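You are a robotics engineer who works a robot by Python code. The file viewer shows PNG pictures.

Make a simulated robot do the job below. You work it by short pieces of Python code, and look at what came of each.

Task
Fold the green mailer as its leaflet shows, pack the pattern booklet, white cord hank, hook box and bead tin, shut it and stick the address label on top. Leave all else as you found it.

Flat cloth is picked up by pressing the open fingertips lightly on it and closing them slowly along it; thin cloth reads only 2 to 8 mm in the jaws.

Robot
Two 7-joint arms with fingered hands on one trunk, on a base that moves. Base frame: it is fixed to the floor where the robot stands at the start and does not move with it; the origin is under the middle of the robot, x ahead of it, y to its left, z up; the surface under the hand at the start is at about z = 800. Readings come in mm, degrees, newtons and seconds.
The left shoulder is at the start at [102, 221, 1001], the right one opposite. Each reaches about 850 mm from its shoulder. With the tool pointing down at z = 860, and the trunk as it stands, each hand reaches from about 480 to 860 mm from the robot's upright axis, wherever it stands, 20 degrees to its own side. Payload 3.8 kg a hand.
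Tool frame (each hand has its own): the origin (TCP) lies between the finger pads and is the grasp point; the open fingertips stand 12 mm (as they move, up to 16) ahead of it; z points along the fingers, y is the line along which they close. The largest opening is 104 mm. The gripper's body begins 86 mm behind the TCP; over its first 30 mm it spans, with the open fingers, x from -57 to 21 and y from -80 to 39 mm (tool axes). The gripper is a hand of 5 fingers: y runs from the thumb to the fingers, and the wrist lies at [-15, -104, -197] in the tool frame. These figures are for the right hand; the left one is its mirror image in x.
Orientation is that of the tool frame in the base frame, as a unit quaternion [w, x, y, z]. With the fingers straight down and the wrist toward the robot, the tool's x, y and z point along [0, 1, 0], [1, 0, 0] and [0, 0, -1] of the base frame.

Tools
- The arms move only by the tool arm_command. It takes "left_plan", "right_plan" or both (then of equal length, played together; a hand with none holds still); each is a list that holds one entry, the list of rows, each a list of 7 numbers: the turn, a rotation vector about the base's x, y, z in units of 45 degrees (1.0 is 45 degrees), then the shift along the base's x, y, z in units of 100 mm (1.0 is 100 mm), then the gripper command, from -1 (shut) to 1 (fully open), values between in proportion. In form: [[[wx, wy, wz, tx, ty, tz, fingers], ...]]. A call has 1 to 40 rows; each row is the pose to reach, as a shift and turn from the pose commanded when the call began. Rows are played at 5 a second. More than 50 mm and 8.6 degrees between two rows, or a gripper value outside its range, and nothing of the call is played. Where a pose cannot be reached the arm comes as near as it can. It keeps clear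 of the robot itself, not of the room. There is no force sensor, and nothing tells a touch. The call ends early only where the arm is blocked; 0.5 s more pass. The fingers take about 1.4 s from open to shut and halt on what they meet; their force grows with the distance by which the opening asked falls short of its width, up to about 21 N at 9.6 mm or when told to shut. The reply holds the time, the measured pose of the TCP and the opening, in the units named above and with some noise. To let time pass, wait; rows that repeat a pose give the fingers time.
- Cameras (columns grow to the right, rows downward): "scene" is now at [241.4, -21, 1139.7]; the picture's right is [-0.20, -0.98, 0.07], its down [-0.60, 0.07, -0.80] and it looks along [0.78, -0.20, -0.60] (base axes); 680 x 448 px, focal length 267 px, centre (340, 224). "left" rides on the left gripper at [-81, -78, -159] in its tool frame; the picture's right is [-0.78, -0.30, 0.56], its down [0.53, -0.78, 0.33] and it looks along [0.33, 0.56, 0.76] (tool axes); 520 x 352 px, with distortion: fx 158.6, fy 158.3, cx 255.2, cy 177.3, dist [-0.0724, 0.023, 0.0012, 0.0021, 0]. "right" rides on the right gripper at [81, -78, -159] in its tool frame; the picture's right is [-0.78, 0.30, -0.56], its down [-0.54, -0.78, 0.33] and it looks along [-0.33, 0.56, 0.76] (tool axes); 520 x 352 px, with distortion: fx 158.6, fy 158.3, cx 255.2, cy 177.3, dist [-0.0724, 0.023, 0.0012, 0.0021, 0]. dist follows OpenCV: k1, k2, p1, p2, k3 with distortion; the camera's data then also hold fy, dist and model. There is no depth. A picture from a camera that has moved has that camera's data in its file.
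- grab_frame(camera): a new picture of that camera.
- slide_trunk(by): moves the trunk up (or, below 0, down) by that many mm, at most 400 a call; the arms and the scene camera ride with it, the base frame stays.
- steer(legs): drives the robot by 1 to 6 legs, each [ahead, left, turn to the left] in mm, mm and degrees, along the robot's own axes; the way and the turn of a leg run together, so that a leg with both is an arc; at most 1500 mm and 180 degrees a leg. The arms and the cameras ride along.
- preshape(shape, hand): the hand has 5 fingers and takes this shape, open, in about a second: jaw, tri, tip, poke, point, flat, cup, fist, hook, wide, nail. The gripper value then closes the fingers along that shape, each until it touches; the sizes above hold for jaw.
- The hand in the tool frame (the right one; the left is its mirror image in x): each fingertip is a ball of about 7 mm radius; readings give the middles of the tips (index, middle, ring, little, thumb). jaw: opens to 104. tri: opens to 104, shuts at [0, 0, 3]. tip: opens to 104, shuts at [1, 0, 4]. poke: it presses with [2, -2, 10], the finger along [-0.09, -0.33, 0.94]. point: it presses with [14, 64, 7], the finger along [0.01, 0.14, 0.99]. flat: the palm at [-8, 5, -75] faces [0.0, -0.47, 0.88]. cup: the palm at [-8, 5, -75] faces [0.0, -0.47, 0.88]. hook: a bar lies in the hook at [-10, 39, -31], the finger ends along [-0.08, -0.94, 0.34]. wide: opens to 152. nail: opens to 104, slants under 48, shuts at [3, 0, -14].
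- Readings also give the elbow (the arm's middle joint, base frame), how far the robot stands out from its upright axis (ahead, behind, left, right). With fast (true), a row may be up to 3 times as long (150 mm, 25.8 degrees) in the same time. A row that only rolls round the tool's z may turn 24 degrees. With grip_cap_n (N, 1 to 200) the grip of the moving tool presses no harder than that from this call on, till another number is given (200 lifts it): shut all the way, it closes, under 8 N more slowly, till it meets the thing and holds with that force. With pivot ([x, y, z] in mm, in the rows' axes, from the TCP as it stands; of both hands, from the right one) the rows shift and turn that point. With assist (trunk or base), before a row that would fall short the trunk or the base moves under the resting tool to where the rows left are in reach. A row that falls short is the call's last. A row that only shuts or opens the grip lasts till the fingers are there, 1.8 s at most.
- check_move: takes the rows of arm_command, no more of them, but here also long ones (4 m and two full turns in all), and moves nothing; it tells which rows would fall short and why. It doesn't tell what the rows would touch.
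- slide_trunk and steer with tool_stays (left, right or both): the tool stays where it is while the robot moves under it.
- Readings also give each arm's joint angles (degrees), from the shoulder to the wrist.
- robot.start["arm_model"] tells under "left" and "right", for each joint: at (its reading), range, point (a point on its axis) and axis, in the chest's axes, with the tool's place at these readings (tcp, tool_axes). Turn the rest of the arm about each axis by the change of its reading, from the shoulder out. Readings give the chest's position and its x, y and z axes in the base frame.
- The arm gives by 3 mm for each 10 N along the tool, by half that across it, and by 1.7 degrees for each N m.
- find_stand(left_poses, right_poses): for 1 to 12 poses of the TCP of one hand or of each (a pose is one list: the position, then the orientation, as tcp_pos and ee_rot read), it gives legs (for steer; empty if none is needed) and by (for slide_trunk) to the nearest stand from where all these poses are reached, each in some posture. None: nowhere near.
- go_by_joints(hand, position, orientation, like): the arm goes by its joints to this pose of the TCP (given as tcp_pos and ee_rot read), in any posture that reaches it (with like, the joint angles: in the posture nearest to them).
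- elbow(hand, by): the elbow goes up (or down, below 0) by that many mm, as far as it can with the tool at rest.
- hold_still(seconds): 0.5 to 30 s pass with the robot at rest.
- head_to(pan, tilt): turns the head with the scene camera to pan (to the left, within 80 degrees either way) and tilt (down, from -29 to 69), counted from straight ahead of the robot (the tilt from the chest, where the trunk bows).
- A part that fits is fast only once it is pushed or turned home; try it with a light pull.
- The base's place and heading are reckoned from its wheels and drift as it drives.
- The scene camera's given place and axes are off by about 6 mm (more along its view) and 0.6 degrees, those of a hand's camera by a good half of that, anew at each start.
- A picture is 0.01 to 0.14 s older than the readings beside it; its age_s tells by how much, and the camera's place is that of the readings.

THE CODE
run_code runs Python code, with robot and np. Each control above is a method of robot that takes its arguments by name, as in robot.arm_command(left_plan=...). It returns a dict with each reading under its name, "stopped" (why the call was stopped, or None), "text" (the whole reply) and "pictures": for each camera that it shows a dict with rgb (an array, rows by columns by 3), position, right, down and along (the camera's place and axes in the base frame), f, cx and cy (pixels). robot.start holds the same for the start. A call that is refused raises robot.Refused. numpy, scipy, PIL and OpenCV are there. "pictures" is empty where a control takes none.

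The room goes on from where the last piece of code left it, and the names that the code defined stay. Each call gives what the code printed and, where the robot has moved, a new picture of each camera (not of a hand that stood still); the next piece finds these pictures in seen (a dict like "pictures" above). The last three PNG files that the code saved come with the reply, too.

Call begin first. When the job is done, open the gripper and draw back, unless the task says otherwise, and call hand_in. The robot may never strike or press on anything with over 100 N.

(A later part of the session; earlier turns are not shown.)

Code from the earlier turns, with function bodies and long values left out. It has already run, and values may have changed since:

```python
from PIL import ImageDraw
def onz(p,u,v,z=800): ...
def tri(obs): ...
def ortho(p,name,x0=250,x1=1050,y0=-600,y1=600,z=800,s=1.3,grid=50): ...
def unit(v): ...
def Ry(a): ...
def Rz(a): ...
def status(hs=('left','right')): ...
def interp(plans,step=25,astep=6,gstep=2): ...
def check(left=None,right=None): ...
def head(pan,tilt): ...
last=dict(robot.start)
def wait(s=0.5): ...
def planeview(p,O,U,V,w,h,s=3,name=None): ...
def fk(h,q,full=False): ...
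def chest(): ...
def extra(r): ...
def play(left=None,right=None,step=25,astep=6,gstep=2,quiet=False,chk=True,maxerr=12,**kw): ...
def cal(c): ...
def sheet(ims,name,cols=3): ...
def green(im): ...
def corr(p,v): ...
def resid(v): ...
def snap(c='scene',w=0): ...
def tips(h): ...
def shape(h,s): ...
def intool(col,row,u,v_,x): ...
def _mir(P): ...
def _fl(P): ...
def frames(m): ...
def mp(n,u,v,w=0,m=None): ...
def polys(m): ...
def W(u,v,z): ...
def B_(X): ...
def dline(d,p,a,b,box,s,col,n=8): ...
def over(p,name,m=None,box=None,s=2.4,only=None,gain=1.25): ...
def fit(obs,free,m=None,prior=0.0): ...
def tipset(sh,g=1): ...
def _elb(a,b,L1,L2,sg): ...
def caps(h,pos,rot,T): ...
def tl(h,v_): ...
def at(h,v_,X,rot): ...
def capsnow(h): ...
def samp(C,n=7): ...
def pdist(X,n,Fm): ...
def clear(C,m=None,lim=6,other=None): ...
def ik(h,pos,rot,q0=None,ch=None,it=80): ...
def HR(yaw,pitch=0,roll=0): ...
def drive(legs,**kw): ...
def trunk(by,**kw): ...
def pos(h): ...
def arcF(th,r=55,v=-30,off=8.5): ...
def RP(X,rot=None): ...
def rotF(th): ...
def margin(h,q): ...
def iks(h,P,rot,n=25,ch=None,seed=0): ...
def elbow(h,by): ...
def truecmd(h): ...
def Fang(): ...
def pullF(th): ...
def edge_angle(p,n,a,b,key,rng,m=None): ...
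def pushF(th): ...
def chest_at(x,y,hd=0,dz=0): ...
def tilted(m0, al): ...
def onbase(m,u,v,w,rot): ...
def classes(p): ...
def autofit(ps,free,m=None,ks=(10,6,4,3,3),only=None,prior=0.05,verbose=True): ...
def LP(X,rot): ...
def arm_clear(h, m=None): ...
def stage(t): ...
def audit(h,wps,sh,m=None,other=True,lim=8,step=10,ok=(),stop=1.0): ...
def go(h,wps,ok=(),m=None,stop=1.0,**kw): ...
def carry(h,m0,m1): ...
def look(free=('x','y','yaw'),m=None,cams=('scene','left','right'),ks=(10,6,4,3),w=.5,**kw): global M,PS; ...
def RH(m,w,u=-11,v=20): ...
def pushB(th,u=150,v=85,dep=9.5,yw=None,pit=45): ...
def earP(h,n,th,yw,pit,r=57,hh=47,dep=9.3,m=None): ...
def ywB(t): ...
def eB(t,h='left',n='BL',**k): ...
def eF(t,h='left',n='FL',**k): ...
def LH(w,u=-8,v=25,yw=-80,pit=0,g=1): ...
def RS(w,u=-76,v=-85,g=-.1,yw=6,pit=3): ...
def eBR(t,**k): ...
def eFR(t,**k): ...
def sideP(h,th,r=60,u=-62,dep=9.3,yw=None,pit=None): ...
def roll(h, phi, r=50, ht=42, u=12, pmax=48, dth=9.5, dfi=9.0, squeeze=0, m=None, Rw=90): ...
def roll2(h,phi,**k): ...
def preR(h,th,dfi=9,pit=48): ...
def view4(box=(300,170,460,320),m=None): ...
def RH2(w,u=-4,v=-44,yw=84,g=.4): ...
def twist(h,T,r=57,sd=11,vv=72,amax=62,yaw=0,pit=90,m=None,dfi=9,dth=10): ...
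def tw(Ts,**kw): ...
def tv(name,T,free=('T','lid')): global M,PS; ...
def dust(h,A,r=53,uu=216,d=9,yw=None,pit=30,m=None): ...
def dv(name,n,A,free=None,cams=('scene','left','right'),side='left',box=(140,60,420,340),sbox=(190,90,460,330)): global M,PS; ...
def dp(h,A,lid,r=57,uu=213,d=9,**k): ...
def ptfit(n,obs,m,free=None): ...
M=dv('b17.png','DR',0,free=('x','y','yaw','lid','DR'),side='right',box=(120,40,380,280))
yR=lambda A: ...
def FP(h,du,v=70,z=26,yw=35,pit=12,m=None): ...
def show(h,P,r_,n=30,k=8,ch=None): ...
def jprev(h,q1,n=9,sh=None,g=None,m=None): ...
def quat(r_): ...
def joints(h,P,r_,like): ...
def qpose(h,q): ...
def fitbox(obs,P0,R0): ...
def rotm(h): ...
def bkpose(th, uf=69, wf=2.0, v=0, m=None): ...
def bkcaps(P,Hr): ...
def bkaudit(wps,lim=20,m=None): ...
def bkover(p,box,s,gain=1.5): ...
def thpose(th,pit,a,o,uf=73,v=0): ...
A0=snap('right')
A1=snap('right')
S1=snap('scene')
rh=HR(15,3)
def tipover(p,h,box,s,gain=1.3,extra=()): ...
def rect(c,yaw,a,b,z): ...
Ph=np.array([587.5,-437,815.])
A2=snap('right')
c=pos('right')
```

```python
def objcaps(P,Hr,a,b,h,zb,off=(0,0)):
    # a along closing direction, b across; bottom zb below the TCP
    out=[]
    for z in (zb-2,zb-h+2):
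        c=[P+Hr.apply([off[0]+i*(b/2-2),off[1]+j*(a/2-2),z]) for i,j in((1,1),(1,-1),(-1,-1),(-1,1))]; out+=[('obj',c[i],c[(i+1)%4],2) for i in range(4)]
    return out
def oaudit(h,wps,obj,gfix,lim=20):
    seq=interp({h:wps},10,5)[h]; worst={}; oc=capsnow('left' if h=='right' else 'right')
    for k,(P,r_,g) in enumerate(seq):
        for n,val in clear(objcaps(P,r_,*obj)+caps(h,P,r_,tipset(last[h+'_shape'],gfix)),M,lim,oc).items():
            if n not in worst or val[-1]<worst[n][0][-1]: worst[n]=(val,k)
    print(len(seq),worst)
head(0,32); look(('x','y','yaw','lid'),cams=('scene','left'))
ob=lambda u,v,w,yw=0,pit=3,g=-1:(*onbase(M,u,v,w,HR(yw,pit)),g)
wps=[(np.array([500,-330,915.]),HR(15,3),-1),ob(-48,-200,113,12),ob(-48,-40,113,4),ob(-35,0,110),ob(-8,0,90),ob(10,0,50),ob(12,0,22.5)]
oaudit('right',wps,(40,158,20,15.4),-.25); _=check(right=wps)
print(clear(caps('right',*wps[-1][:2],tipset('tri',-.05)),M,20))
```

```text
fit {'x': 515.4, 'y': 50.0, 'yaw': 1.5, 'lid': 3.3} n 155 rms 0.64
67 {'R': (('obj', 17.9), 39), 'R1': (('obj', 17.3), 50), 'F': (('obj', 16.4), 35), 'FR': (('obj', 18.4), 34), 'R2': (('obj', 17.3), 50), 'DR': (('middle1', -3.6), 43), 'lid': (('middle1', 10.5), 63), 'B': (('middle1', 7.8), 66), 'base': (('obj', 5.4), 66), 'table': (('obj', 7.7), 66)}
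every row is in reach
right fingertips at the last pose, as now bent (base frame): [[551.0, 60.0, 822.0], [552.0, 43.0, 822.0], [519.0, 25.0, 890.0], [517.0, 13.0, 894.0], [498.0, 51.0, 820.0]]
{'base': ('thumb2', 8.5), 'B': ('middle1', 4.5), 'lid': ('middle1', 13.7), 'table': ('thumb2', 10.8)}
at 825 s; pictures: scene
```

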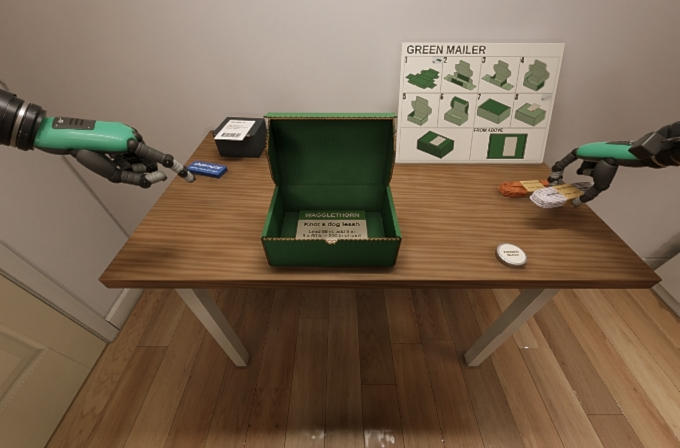

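```python
wps=[(np.array([490,-330,915.]),HR(18,3),-1),ob(-70,-200,111,20),ob(-70,-60,111,14),ob(-55,0,111,4),ob(-25,0,104),ob(-8,0,88)]
oaudit('right',wps,(40,158,20,15.4),-.25)
play(right=wps,step=18)
wait(.5); PS={c:snap(c) for c in ('scene','left','right')}; M=autofit(list(PS.values()),['x','y','yaw','lid'],M)
def objover(p,h,obj,box,s,gain=1.6):
    im=over(p,None,M,box=box,s=s,gain=gain); d=ImageDraw.Draw(im,'RGBA')
    for n,a,b,r in objcaps(pos(h),rotm(h),*obj): dline(d,p,a,b,np.array(box[:2]),s,(0,255,255,200))
    return im
sheet([objover(PS['right'],'right',(40,158,20,15.4),(100,80,360,320),3.3),objover(PS['scene'],'right',(40,158,20,15.4),(240,90,440,290),4)],'b36.png',2)
```

```text
62 {'F': (('obj', 14.4), 48), 'FR': (('obj', 16.5), 47), 'R': (('obj', 15.9), 44), 'R1': (('obj', 15.9), 47), 'R2': (('obj', 16.0), 50), 'DR': (('middle1', 18.6), 42)}
right [505.5  50.9 887.8] err [-1.9  1.1 -1.7] rot err [-0.   0.1  0.2] gap 37.4 q [  72.   17.  -58.  106.   26. -100.   60.] elb [ 286. -253.  947.]
fit {'x': 514.7, 'y': 50.4, 'yaw': 0.7, 'lid': 3.1} n 154 rms 0.87
at 833 s; pictures: scene, right, b36.png
```

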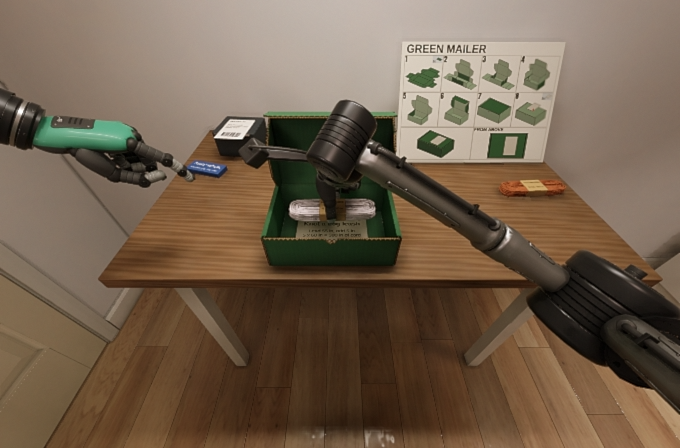

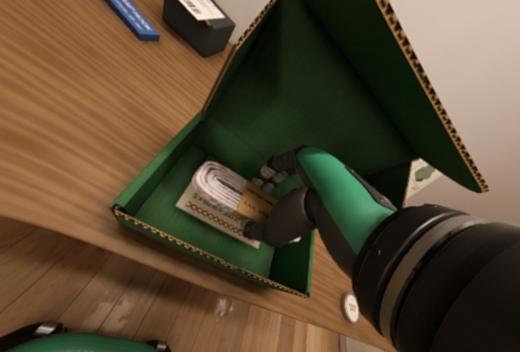

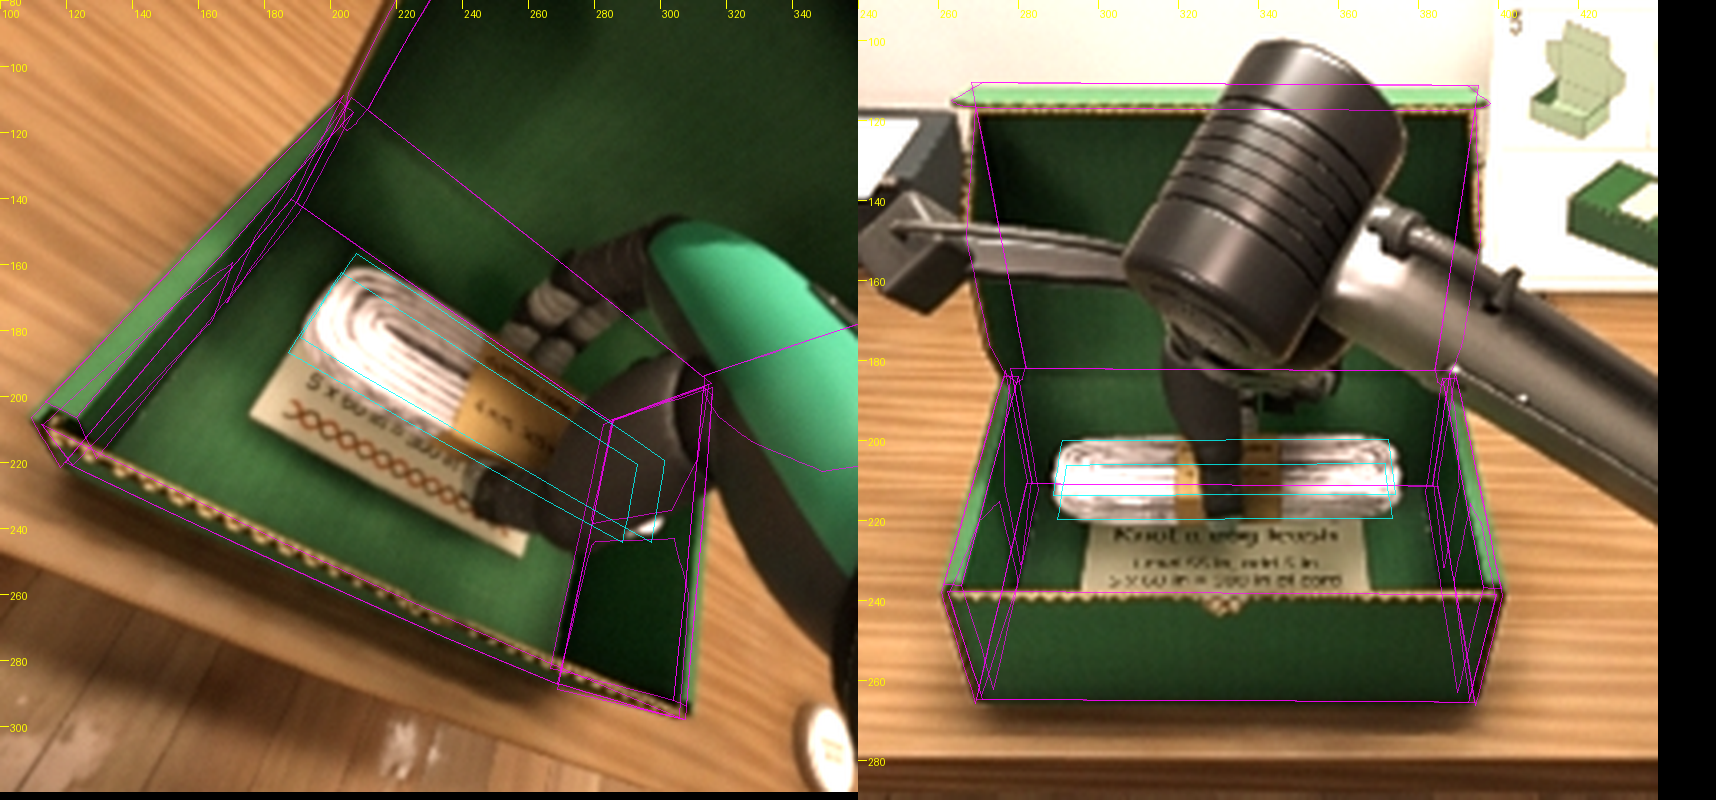

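```python
M.update(yaw=1.1)
play(right=[ob(6,0,55),ob(10,0,30),ob(10,0,22)],step=10)
play(right=[ob(10,0,22,g=-.02),ob(10,0,22,g=-.02)]); A5=snap('right')
go('right',[ob(8,0,48,g=-.02),ob(0,0,52,0,12,-.5),ob(-10,0,50,0,16,-1),ob(-10,0,50,0,16,-1)],step=10)
wait(.5); A6=snap('right')
a=ortho(A6,None,420,620,-80,180,827,3.5,grid=20); sheet([over(A6,None,M,box=(100,80,360,320),s=3,gain=1.6),a],'b37.png',2)
for w in (ob(-29,0,19,0,16),ob(19,0,19,0,16)): print(clear(caps('right',w[0],w[1],tipset('tri',-1)),M,20))
```

```text
right [522.9  49.3 824.2] err [-1.8 -1.3  0.7] rot err [ 0.1 -0.1  0. ] gap 37.7 q [ 68.  18. -62. 101.  22. -91.  61.] elb [ 274. -253.  924.]
right [523.6  51.  823.3] err [-1.1  0.4 -0.2] rot err [-0.1 -0.   0.1] gap 50.9 q [ 67.  18. -62. 100.  22. -91.  61.] elb [ 274. -253.  924.]
audit right 8 {'B': (('middle1', 6.9), 0)}
right [504.7  51.6 852. ] err [-0.   1.4  0.5] rot err [0.2 0.2 0.2] gap 0.0 q [ 66.  22. -67. 113.  10. -92.  68.] elb [ 265. -269.  921.]
{'base': ('thumb2', 4.9), 'F': ('thumb1', -9.2), 'table': ('thumb2', 7.2)}
{'base': ('thumb2', 4.9), 'table': ('thumb2', 7.2)}
at 840 s; pictures: scene, right, b37.png
```

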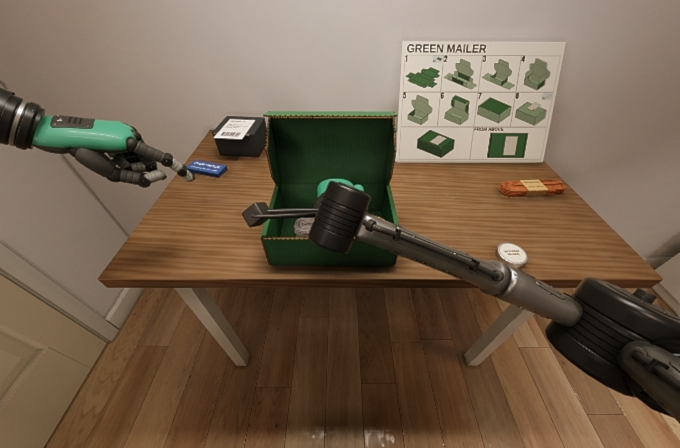

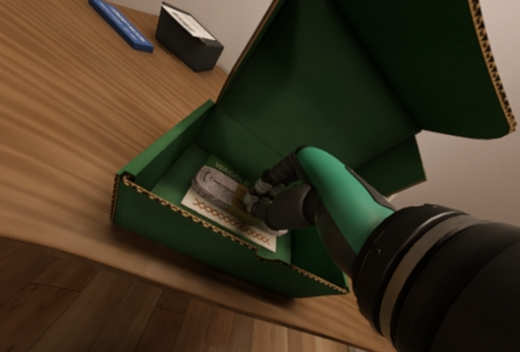

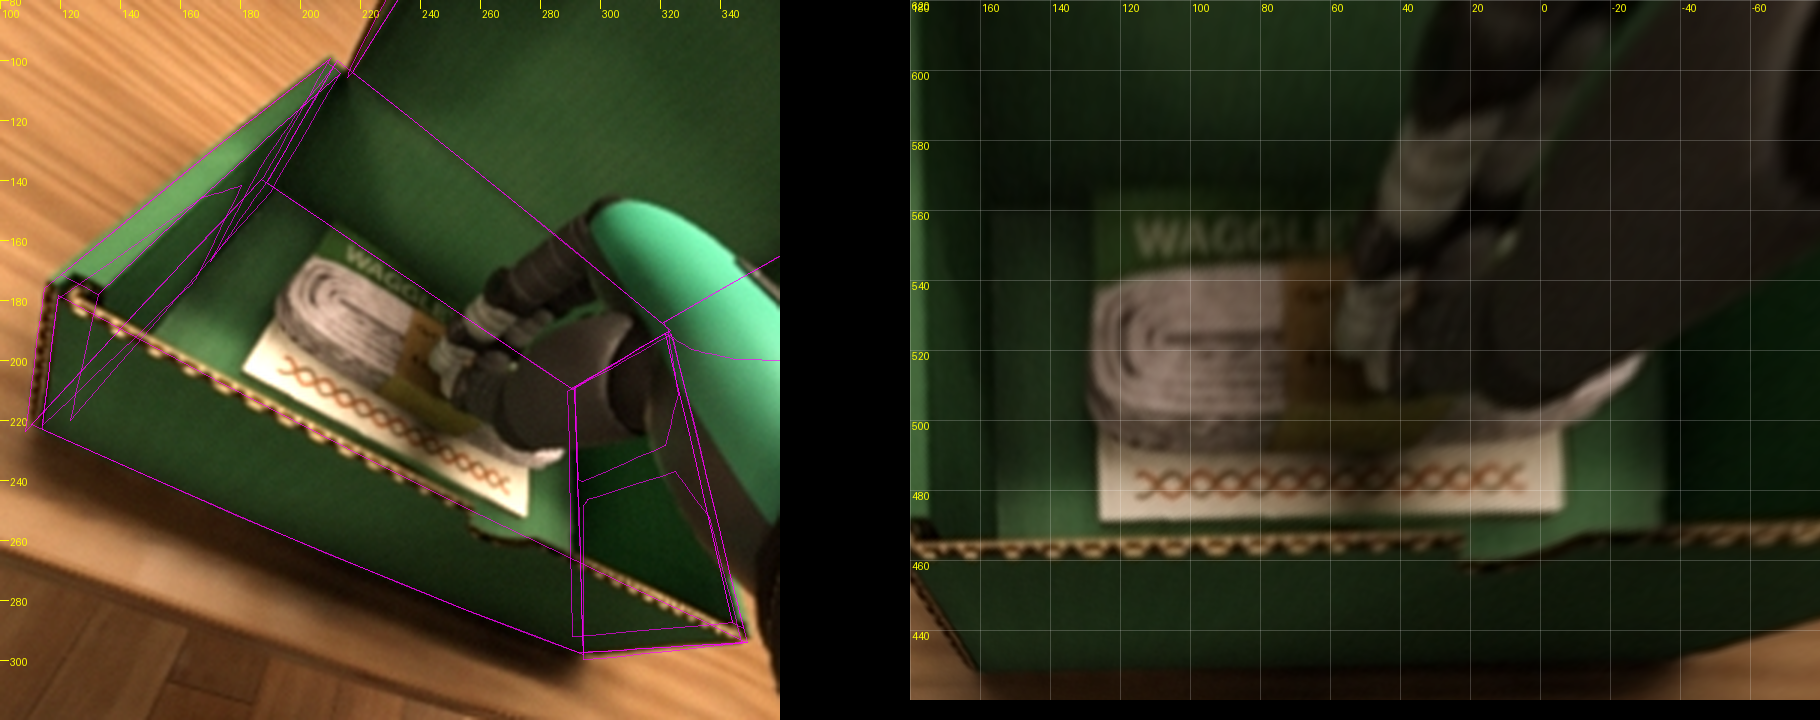

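```python
wps=[ob(-33,0,48,0,0),ob(-34,0,19,0,0),ob(-20,0,19,0,7),ob(0,0,19,0,16),ob(15,0,19,0,18),ob(0,0,30,0,14),ob(-10,0,70,0,12),ob(-25,0,108,0,10)]
go('right',wps,step=8)
wait(.5); A6=snap('right'); S6=snap('scene'); L6=snap('left'); M=autofit([A6,S6,L6],['x','y','yaw','lid'],M)
a=ortho(A6,None,420,620,-80,180,827,3.5,grid=20); sheet([over(A6,None,M,box=(100,80,360,320),s=3,gain=1.6),a],'b37.png',2)
```

```text
audit right 25 {'F': (('thumb1', 1.3), 6), 'base': (('thumb2', 4.7), 12), 'table': (('thumb2', 7.0), 12)}
right [487.3  51.  908.6] err [-2.4  1.1 -0.9] rot err [ 0.3 -0.1  0.1] gap 0.0 q [  71.   19.  -59.  114.   20. -102.   63.] elb [ 280. -258.  942.]
fit {'x': 517.4, 'y': 49.8, 'yaw': 1.3, 'lid': 3.0} n 157 rms 0.79
at 846 s; pictures: scene, right, b37.png
```

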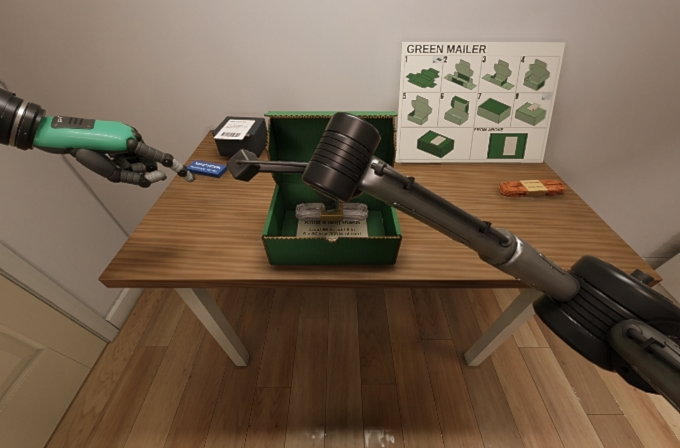

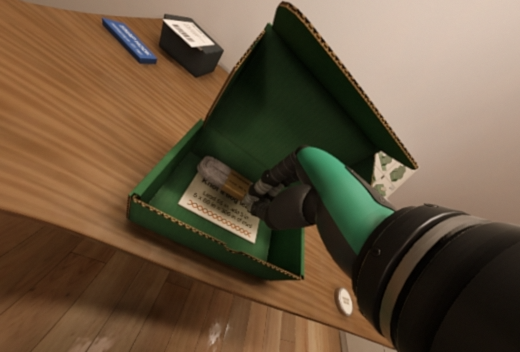

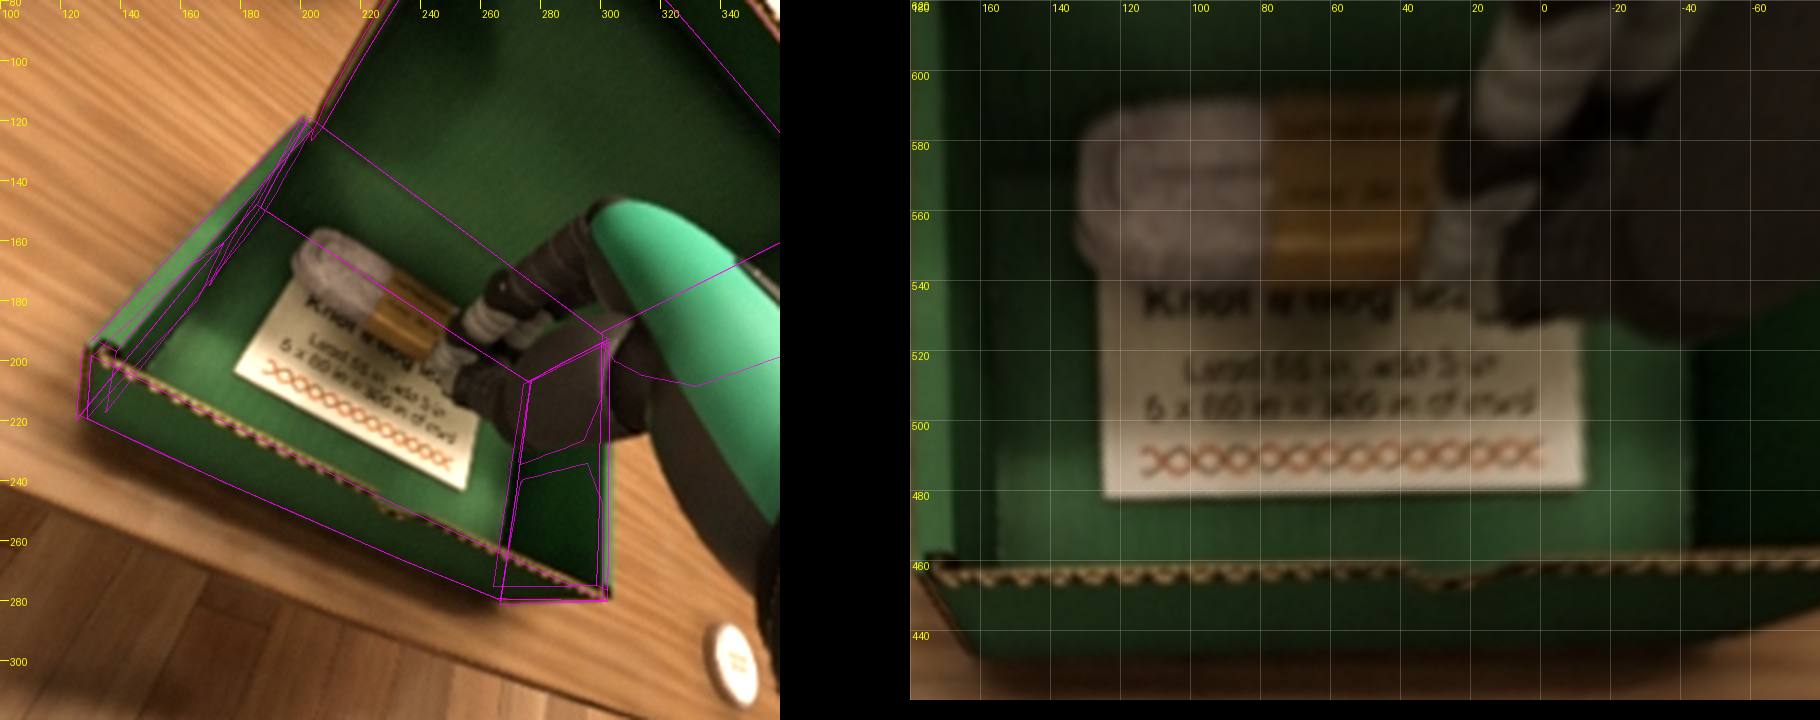

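```python
go('right',[ob(-55,-20,112,6,5),ob(-62,-120,112,20,5),(np.array([470,-280,930.]),HR(25,3),0)])
print([ (k,v) for k,v in last.items() if 'out' in k or 'stand' in k])
head(25,30); wait(.5); S1=snap('scene')
sheet([ortho(S1,None,640,1000,220,520,815,2.4,grid=20),over(S1,None,0,box=(270,100,420,220),s=7,gain=1.2)],'b38.png',2)
r=robot.find_stand(left_poses=[[770,410,815]+quat(HR(0,3)),[770,410,900]+quat(HR(0,3))]); print(r['text'])
```

```text
audit right 36 {}
right [ 470.2 -279.9  929.5] err [ 0.2  0.1 -0.5] rot err [0.3 0.1 0. ] gap 49.4 q [ 40.  82. -17. 116.  86. -63.   5.] elb [  81. -474. 1052.]
[('stands out', [578.0, 361.0, 513.0, 579.0]), ('right hand out of reach, approached as far as the arm can', 'row 1'), ("right joints allow a turn about the tool's z of", [160.0, -170.0]), ("left joints allow a turn about the tool's z of", [130.0, -200.0]), ('left hand out of reach, approached as far as the arm can', 'row 1')]
legs: [[150.0, 75.0, 0.0]]
by: 0.0
at 852 s; pictures: scene, right
```

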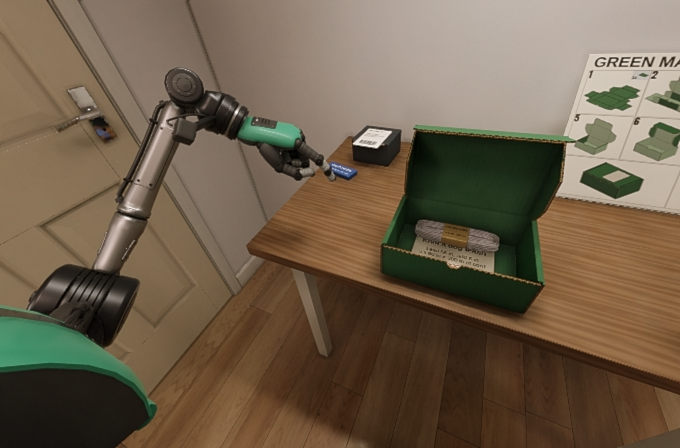

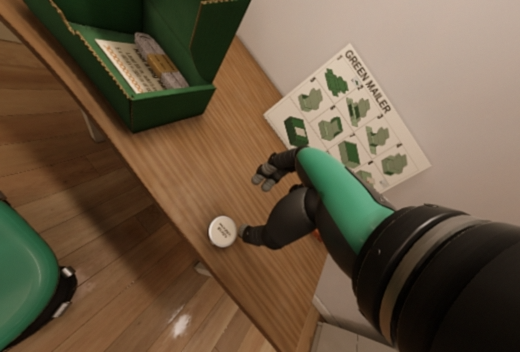

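```python
print('leg foot',onz(S1,325,355,0),onz(S1,318,352,0))
head(0,69); wait(.5); S2=snap('scene'); A=snap('right')
sheet([ortho(S2,None,-100,700,-600,600,0,.8,grid=100),ortho(S2,None,-100,700,-600,600,200,.8,grid=100)],'b39.png',2)
head(20,32)
```

```text
leg foot [505.  440.9   0. ] [504.  476.3   0. ]
at 855 s; pictures: scene, b39.png
```

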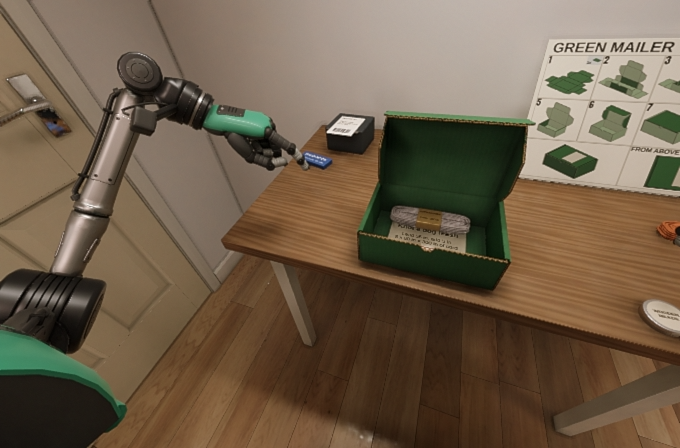

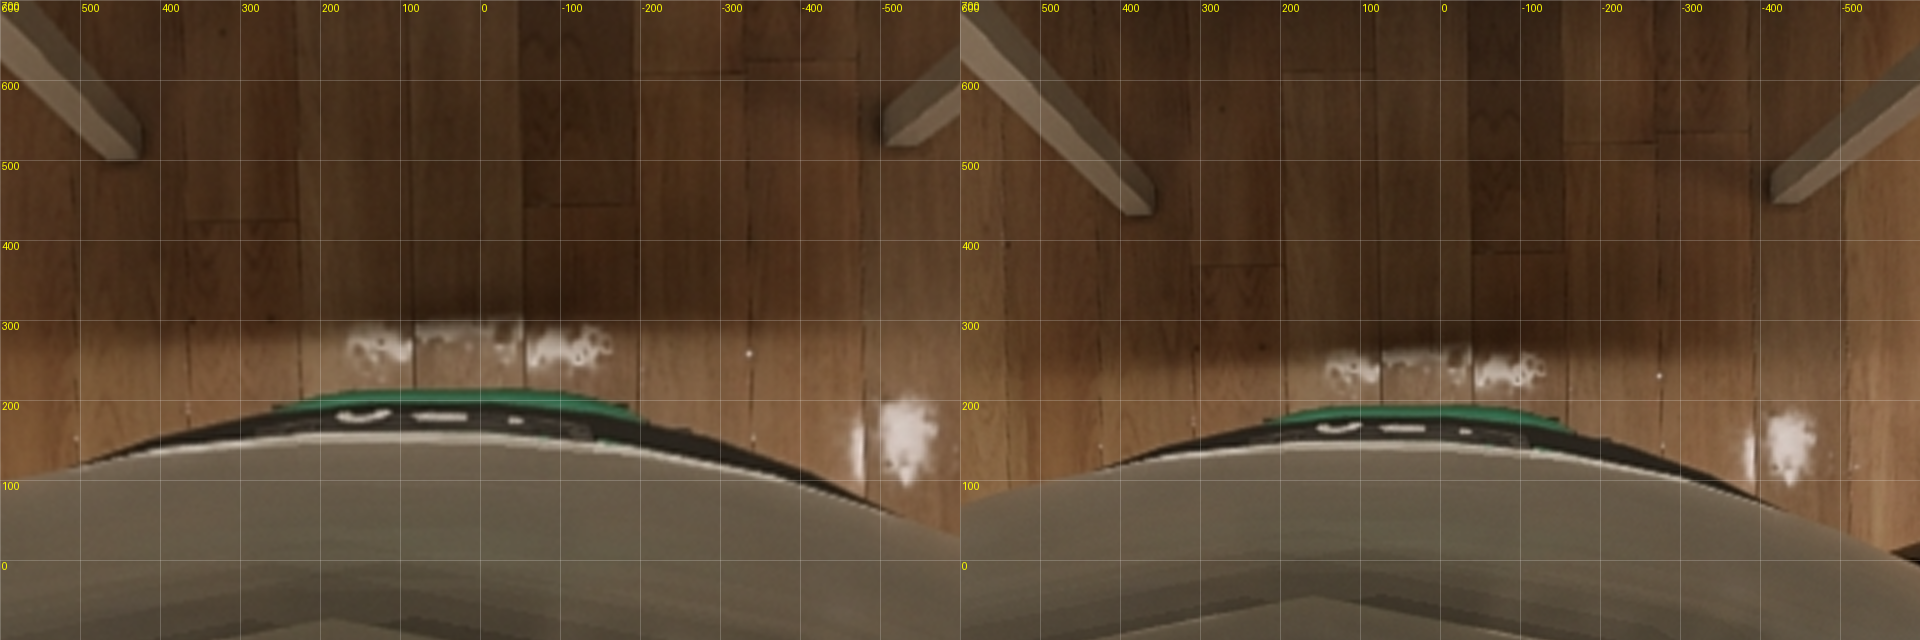

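View /workdir/runs/start0/b38.png

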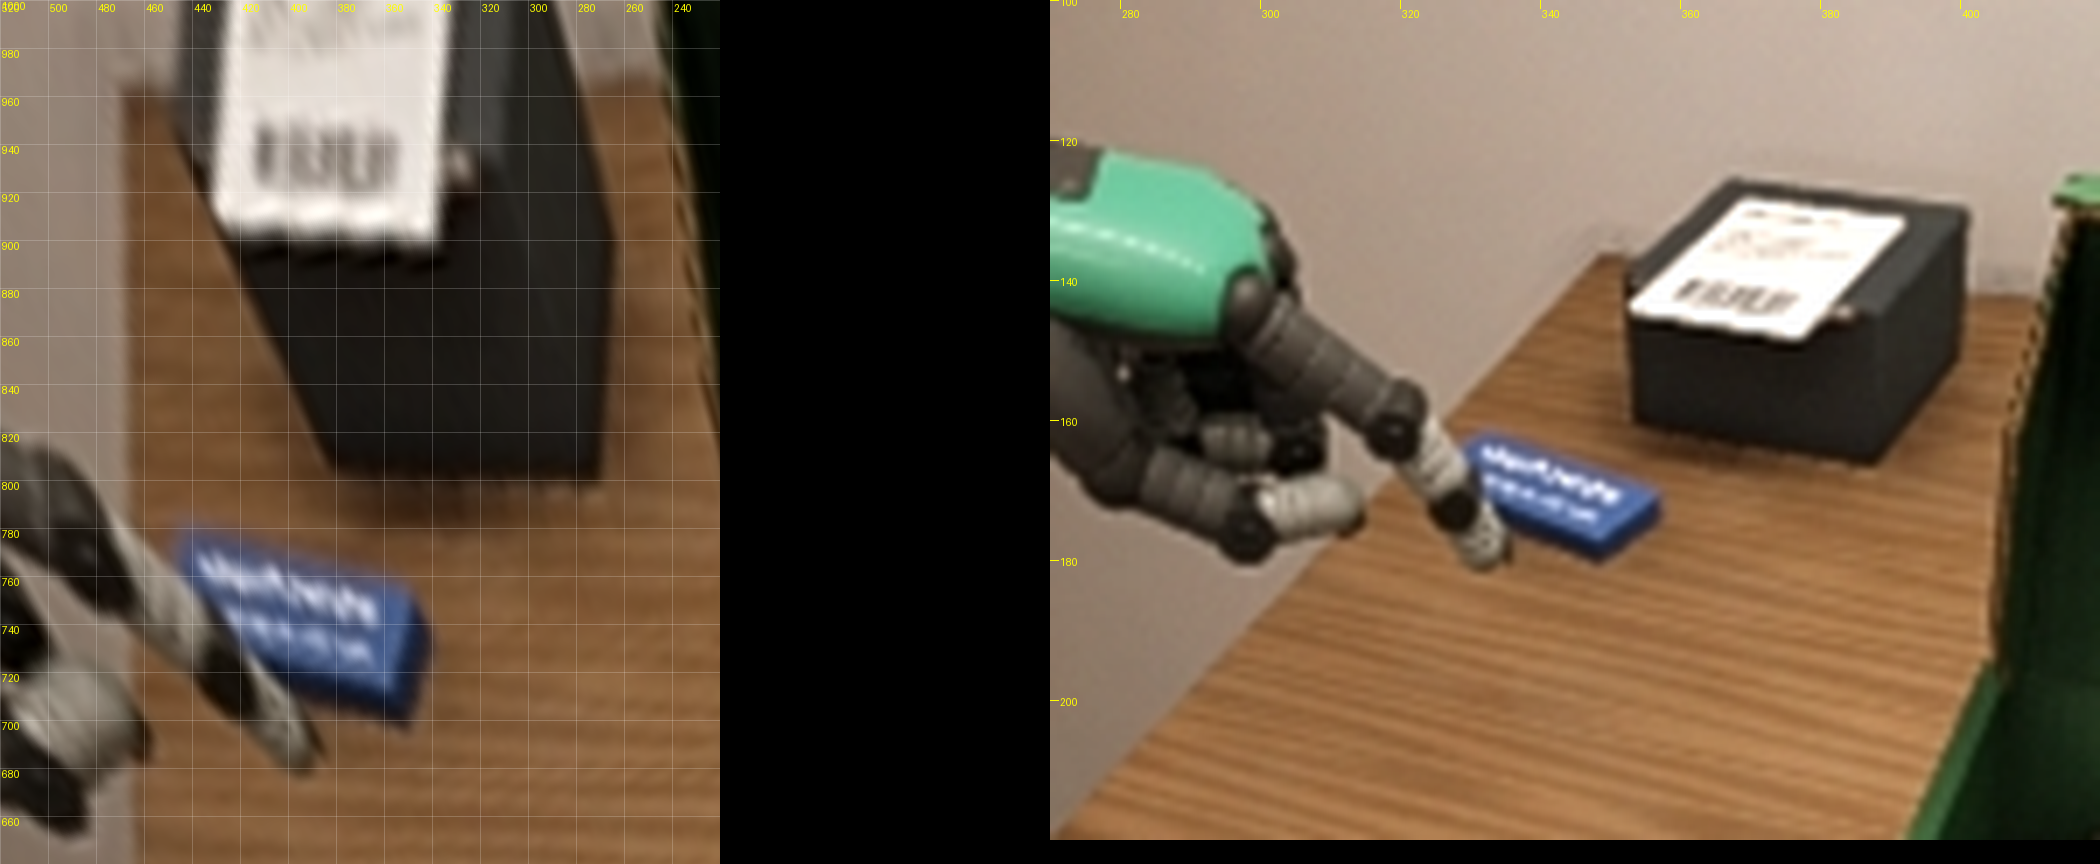

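```python
shape('left','tri')
go('left',[(np.array([470,340,960.]),HR(-25,5),0)])
drive([[150,75,0]])
go('left',[(np.array([700,440,940.]),HR(-15,0),0)])
head(22,32); wait(.6); A0=snap('left'); S1=snap('scene')
go('left',[(np.array([770,450,985.]),HR(-15,-3),0)]); wait(.6); A1=snap('left')
sheet([ortho(p,None,690,990,240,490,812,2.5,grid=20) for p in (A0,A1,S1)],'b40.png',3)
sheet([over(A0,None,0,box=(210,80,370,240),s=4,gain=1.2),over(A1,None,0,box=(210,110,380,280),s=3.8,gain=1.2),over(S1,None,0,box=(270,110,430,270),s=4,gain=1.2)],'b41.png',3)
```

```text
left tri 94.0 [[-9.2, 58.7, 3.0], [9.6, 55.2, 4.1], [25.7, -8.7, -57.7], [36.6, -8.9, -63.7], [-0.8, -55.1, 3.3]]
audit left 8 {}
left [468.  341.5 960.5] err [-2.   1.5  0.5] rot err [ 0.  -0.3 -0.2] gap 51.0 q [ 37.  56.   4. 118.  70. -88.   1.] elb [124. 499. 942.]
None [] [101.0, 110.9, 0.4]
audit left 10 {}
left [699.4 441.3 938.7] err [-0.6  1.3 -1.3] rot err [ 0.1  0.5 -0.3] gap 51.9 q [ 58.  48. -16.  96.  58. -89.   3.] elb [336. 544. 958.]
audit left 9 {}
left [769.6 448.7 983.9] err [-0.4 -1.3 -1.1] rot err [ 0.2  0.2 -0.4] gap 51.9 q [ 80.  37. -25.  70.  52. -92.  -7.] elb [ 403.  502. 1012.]
at 866 s; pictures: scene, right, left, b40.png, b41.png
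```

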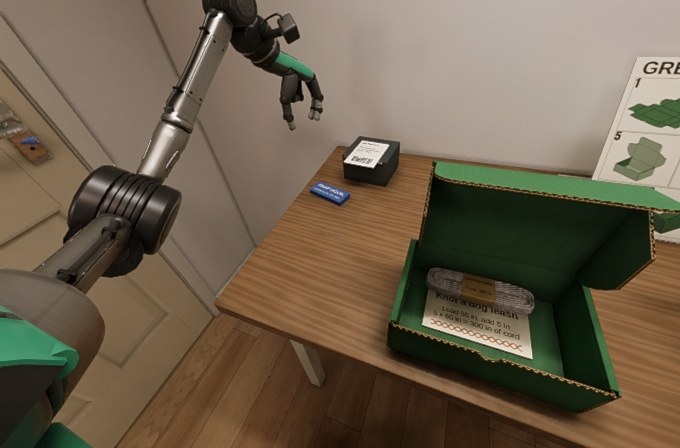

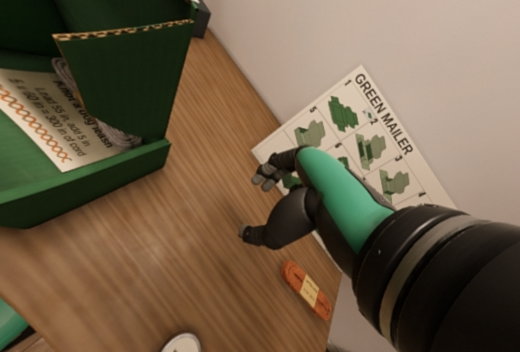

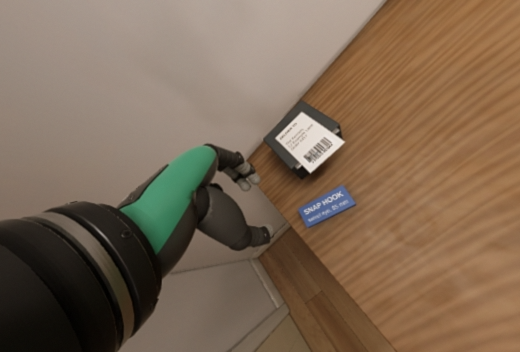

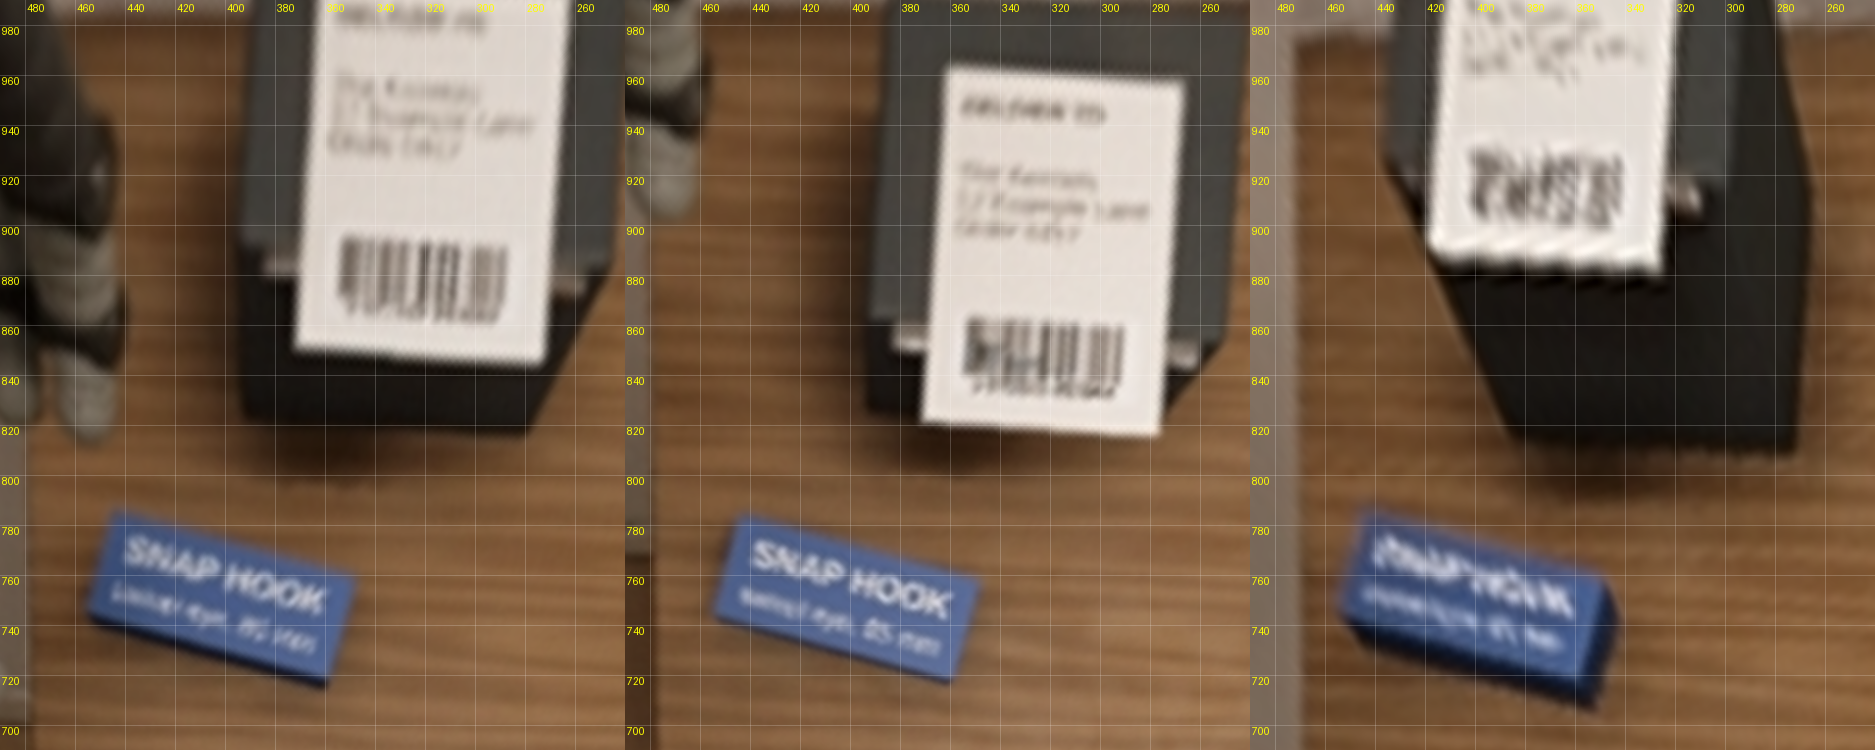

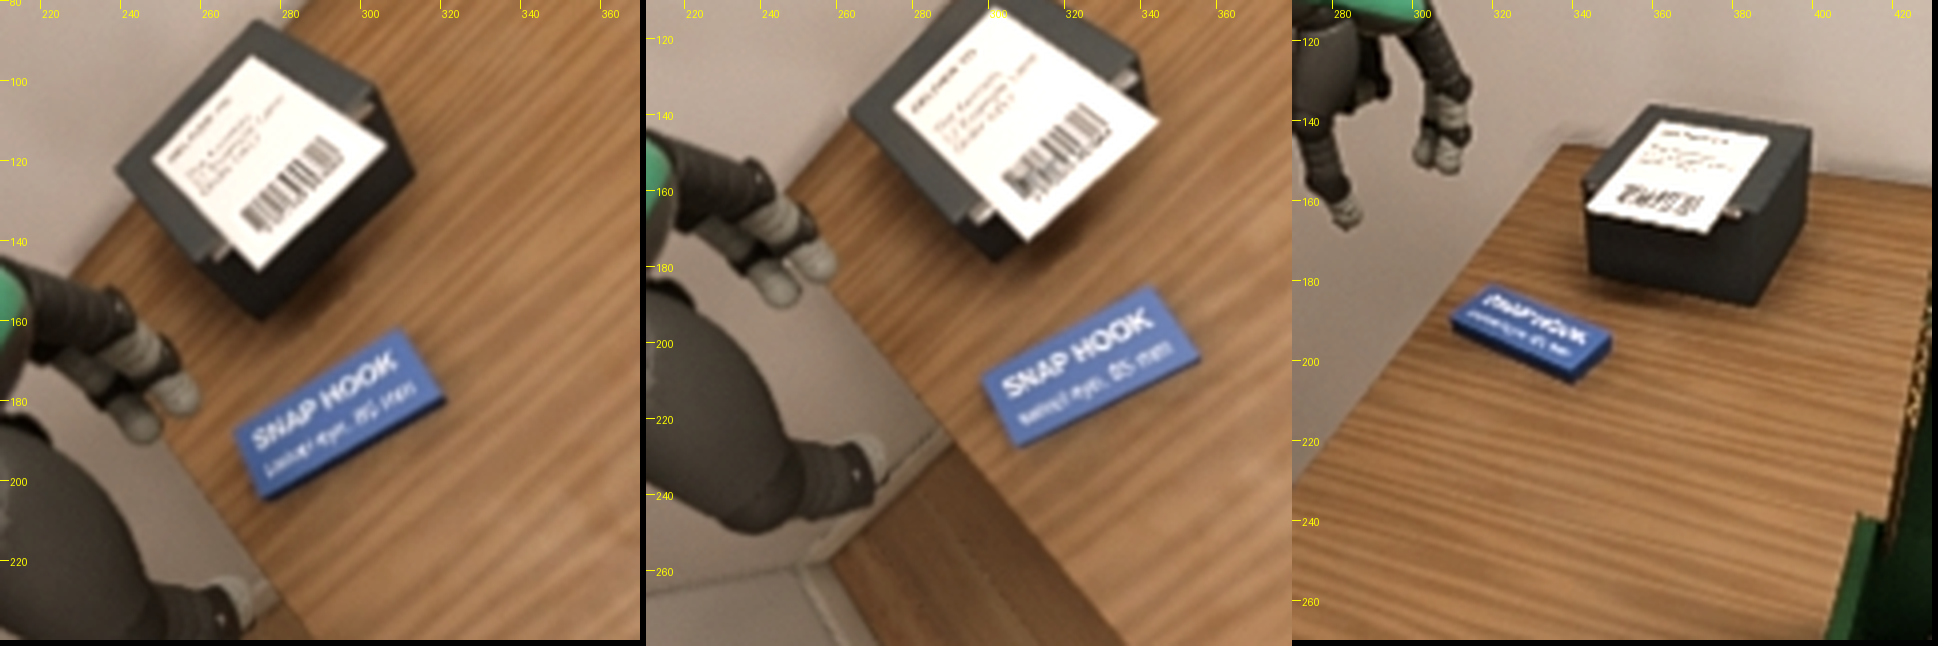

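```python
LB={}
for nm,o in dict(nl=[(A0,274.5,147.5),(A1,310.5,173.5),(S1,343.5,162)],nr=[(A0,306.5,116),(A1,345.2,141.8),(S1,373.5,168)],fl=[(A0,247.7,120),(A1,275,138.3),(S1,362,139.7)],fr=[(A0,272.7,93.5),(S1,389.3,144.3)],
   dfl=[(A0,258,146),(A1,292,168),(S1,342,155.5)],dfr=[(A0,303,100),(A1,339,124),(S1,385.5,162.5)],dbl=[(A0,238.3,122),(A1,263,139),(S1,359.5,135.7)],dbr=[(A0,274,84),(S1,400,142)],
   h1=[(A0,268,188),(A1,298,209),(S1,320,181)],h2=[(A0,310,161.5),(A1,342.5,184.5),(S1,349.7,194)],h3=[(A0,321,178),(A1,356,204)]).items():
    LB[nm],e=tri(o); print(nm,LB[nm].round(1),e)
print(onz(A0,275,160,800),onz(A0,314,123.5,800))
rk=HR(-14.7,3); Pk=np.array([751.5,402,812.])
X,r,nm=samp(caps('left',Pk,rk,tipset('tri',.05))); i=np.argsort(-(X[:,0]+r))[:4]; print([(nm[k],X[k].round(),r[k]) for k in i])
```

```text
nl [794.5 375.1 875.4] [0.8, 0.5, 0.4]
nr [790.8 298.  874.3] [1.3, 0.5, 0.9]
fl [907.6 367.6 878. ] [1.0, 0.8, 0.6]
fr [903.1 290.7 877.7] [1.1, 1.1]
dfl [829.8 392.3 872.6] [2.7, 2.5, 2.2]
dfr [821.4 277.1 875.6] [2.6, 0.4, 2.3]
dbl [936.9 385.2 873.6] [1.1, 0.9, 0.6]
dbr [927.7 268.6 874.6] [1.2, 1.2]
h1 [784.6 443.8 812.7] [1.1, 0.7, 0.7]
h2 [758.3 347.3 811.5] [1.2, 0.3, 1.5]
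h3 [717.  358.6 816.6] [0.9, 0.9]
[834.1 391.9 800. ] [825.6 274.3 800. ]
[(np.str_('middle1'), array([805., 398., 846.]), np.float64(9.0)), (np.str_('middle2'), array([805., 398., 846.]), np.float64(7.3)), (np.str_('middle1'), array([802., 399., 854.]), np.float64(9.0)), (np.str_('middle2'), array([802., 398., 840.]), np.float64(7.3))]
at 866 s; pictures: none, as the robot has not moved
```

```python
def labclear(C):
    X,r,nm=samp(C); a=LB['nr']; e1=unit(LB['fr']-a); e2=unit(LB['nl']-a); e2=unit(e2-e1*(e1@e2)); e3=np.cross(e1,e2)
    q=np.c_[(X-a)@e1,(X-a)@e2,(X-a)@e3]
    d=np.linalg.norm(q-np.clip(q,[0,0,0],[113,77,0]),axis=1)-r; d2=np.linalg.norm(q-np.clip(q,[33,-21,-76],[142,97,-1]),axis=1)-r
    return (str(nm[d.argmin()]),round(d.min(),1)),(str(nm[d2.argmin()]),round(d2.min(),1))
rk=HR(-14.7,0); el=Rz(-14.7).apply([0,1,0]); Pk=np.array([751.3,402,812.5])+8*el
wps=[(Pk+24*el+[-12,0,90],rk,.05),(Pk+24*el+[-4,0,30],rk,.05),(Pk+20*el+[0,0,18],rk,.05)]
wp2=[(Pk+10*el+[0,0,5],rk,.05),(Pk,rk,.05)]
for w in wps+wp2: print(labclear(caps('left',w[0],w[1],tipset('tri',w[2]))))
go('left',wps); wait(.5); A2=snap('left')
tipover(A2,'left',(190,130,350,280),5.5,extra=rect([751.7,402],-14.7,43.5,101,812)).save('b42.png')
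```

```text
(('index2', np.float64(42.9)), ('index2', np.float64(53.7)))
(('index1', np.float64(28.5)), ('index1', np.float64(27.7)))
(('index1', np.float64(25.7)), ('index1', np.float64(23.4)))
(('index1', np.float64(17.4)), ('middle1', np.float64(20.0)))
(('index1', np.float64(10.0)), ('middle1', np.float64(16.1)))
audit left 18 {}
left [760.1 429.1 832.8] err [1.7 0.  2.3] rot err [ 0.   0.2 -0.1] gap 53.4 q [ 56.  40. -23.  81.  50. -74.  -3.] elb [350. 513. 928.]
at 869 s; pictures: scene, left, b42.png
```

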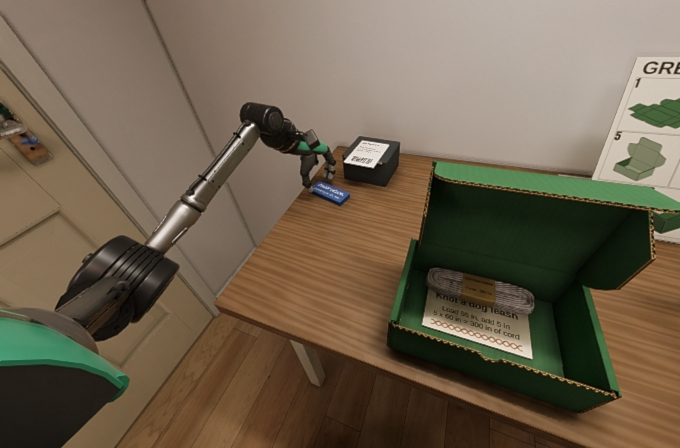

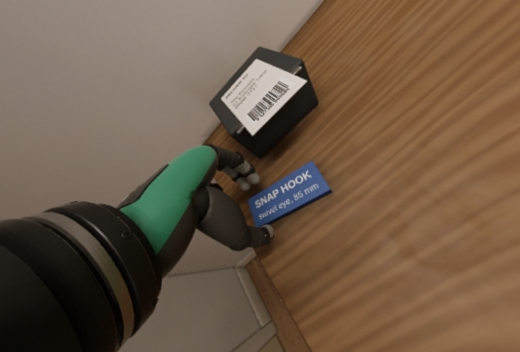

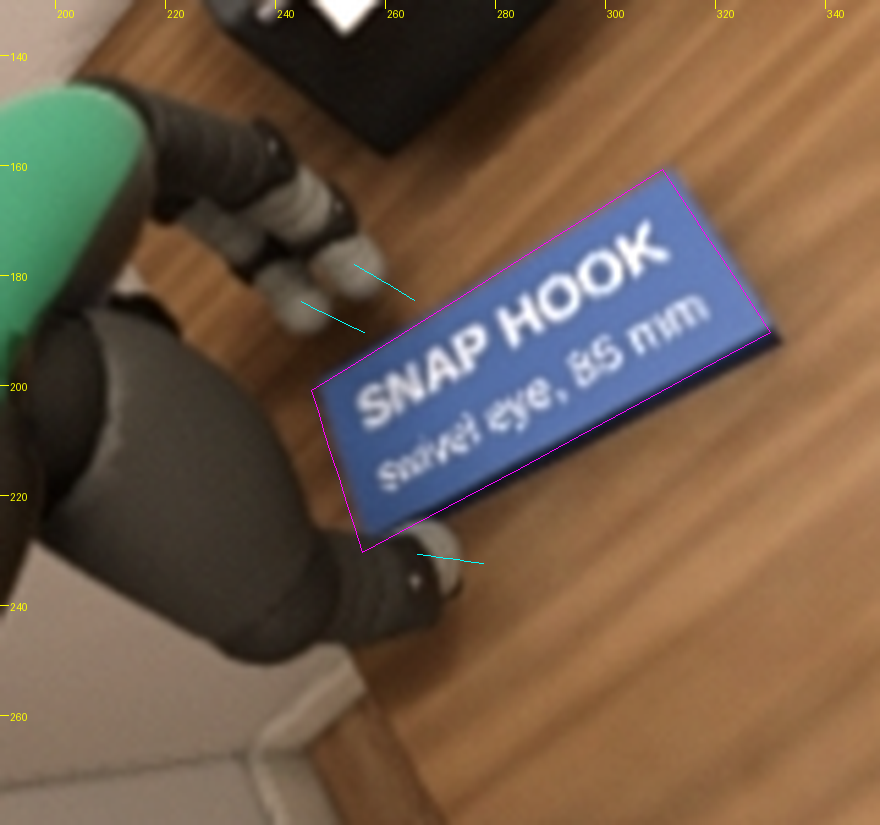

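```python
Pk=Pk+[0,0,-1.5]
play(left=[(Pk+10*el+[0,0,5],rk,.05),(Pk,rk,.05)],step=6); print(tips('left')[[0,1,4]])
dz=np.clip(807.8-tips('left')[[0,1,4],2].mean(),-3,3)
if abs(dz)>.8: Pk=Pk+[0,0,dz]; play(left=[(Pk,rk,.05)]); print(tips('left')[[0,1,4]])
play(left=[(None,None,-1),(None,None,-1)],grip_cap_n=12); wait(.5); status(['left']); zk=pos('left')[2]-800
play(left=[(Pk+[-3,1,6],None,-1),(Pk+[-35,10,20],None,-1),(Pk+[-70,10,70],None,-1)],step=8); wait(.5)
A2=snap('left'); print(last['left_fingertips'],zk)
objover(A2,'left',(43.5,101,12,zk,(-8,0)),(190,130,350,280),5.5,gain=1.2).save('b42.png')
```

```text
left [753.6 408.9 812.5] err [ 0.3 -0.8  1.5] rot err [-0.1  0.1 -0.1] gap 53.4 q [ 53.  39. -24.  84.  48. -73.  -0.] elb [346. 507. 916.]
[[784.4 391.9 808.1]
 [788.5 408.3 808.2]
 [720.2 417.6 809.6]]
left [753.8 409.3 812.1] err [ 0.5 -0.4  2. ] rot err [-0.1  0.1 -0.2] gap 53.4 q [ 53.  39. -24.  84.  48. -73.  -0.] elb [342. 510. 918.]
[[784.5 392.2 807.7]
 [788.7 408.6 807.8]
 [720.4 418.  809.2]]
left [752.7 410.7 811.5] err [-0.6  1.   1.4] rot err [-0.1  0.1 -0.1] gap 37.9 q [ 53.  39. -24.  84.  48. -73.  -0.] elb [342. 510. 918.]
left [753.1 410.4 811.6] err [-0.2  0.7  1.5] rot err [-0.1  0.1 -0.1] gap 36.1 q [ 53.  39. -24.  84.  48. -73.  -0.] elb [345. 509. 918.]
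left [684.  419.9 880.3] err [0.7 0.2 0.2] rot err [-0.1  0.1 -0.1] gap 36.0 q [ 46.  49. -15. 103.  55. -82.   7.] elb [306. 553. 932.]
[[-8.2, 26.0, 4.0], [8.7, 24.4, 5.0], [25.4, -5.6, -64.9], [36.1, -6.0, -70.3], [0.3, -27.0, 3.0]] 11.600000000000023
at 877 s; pictures: scene, left, b42.png
```

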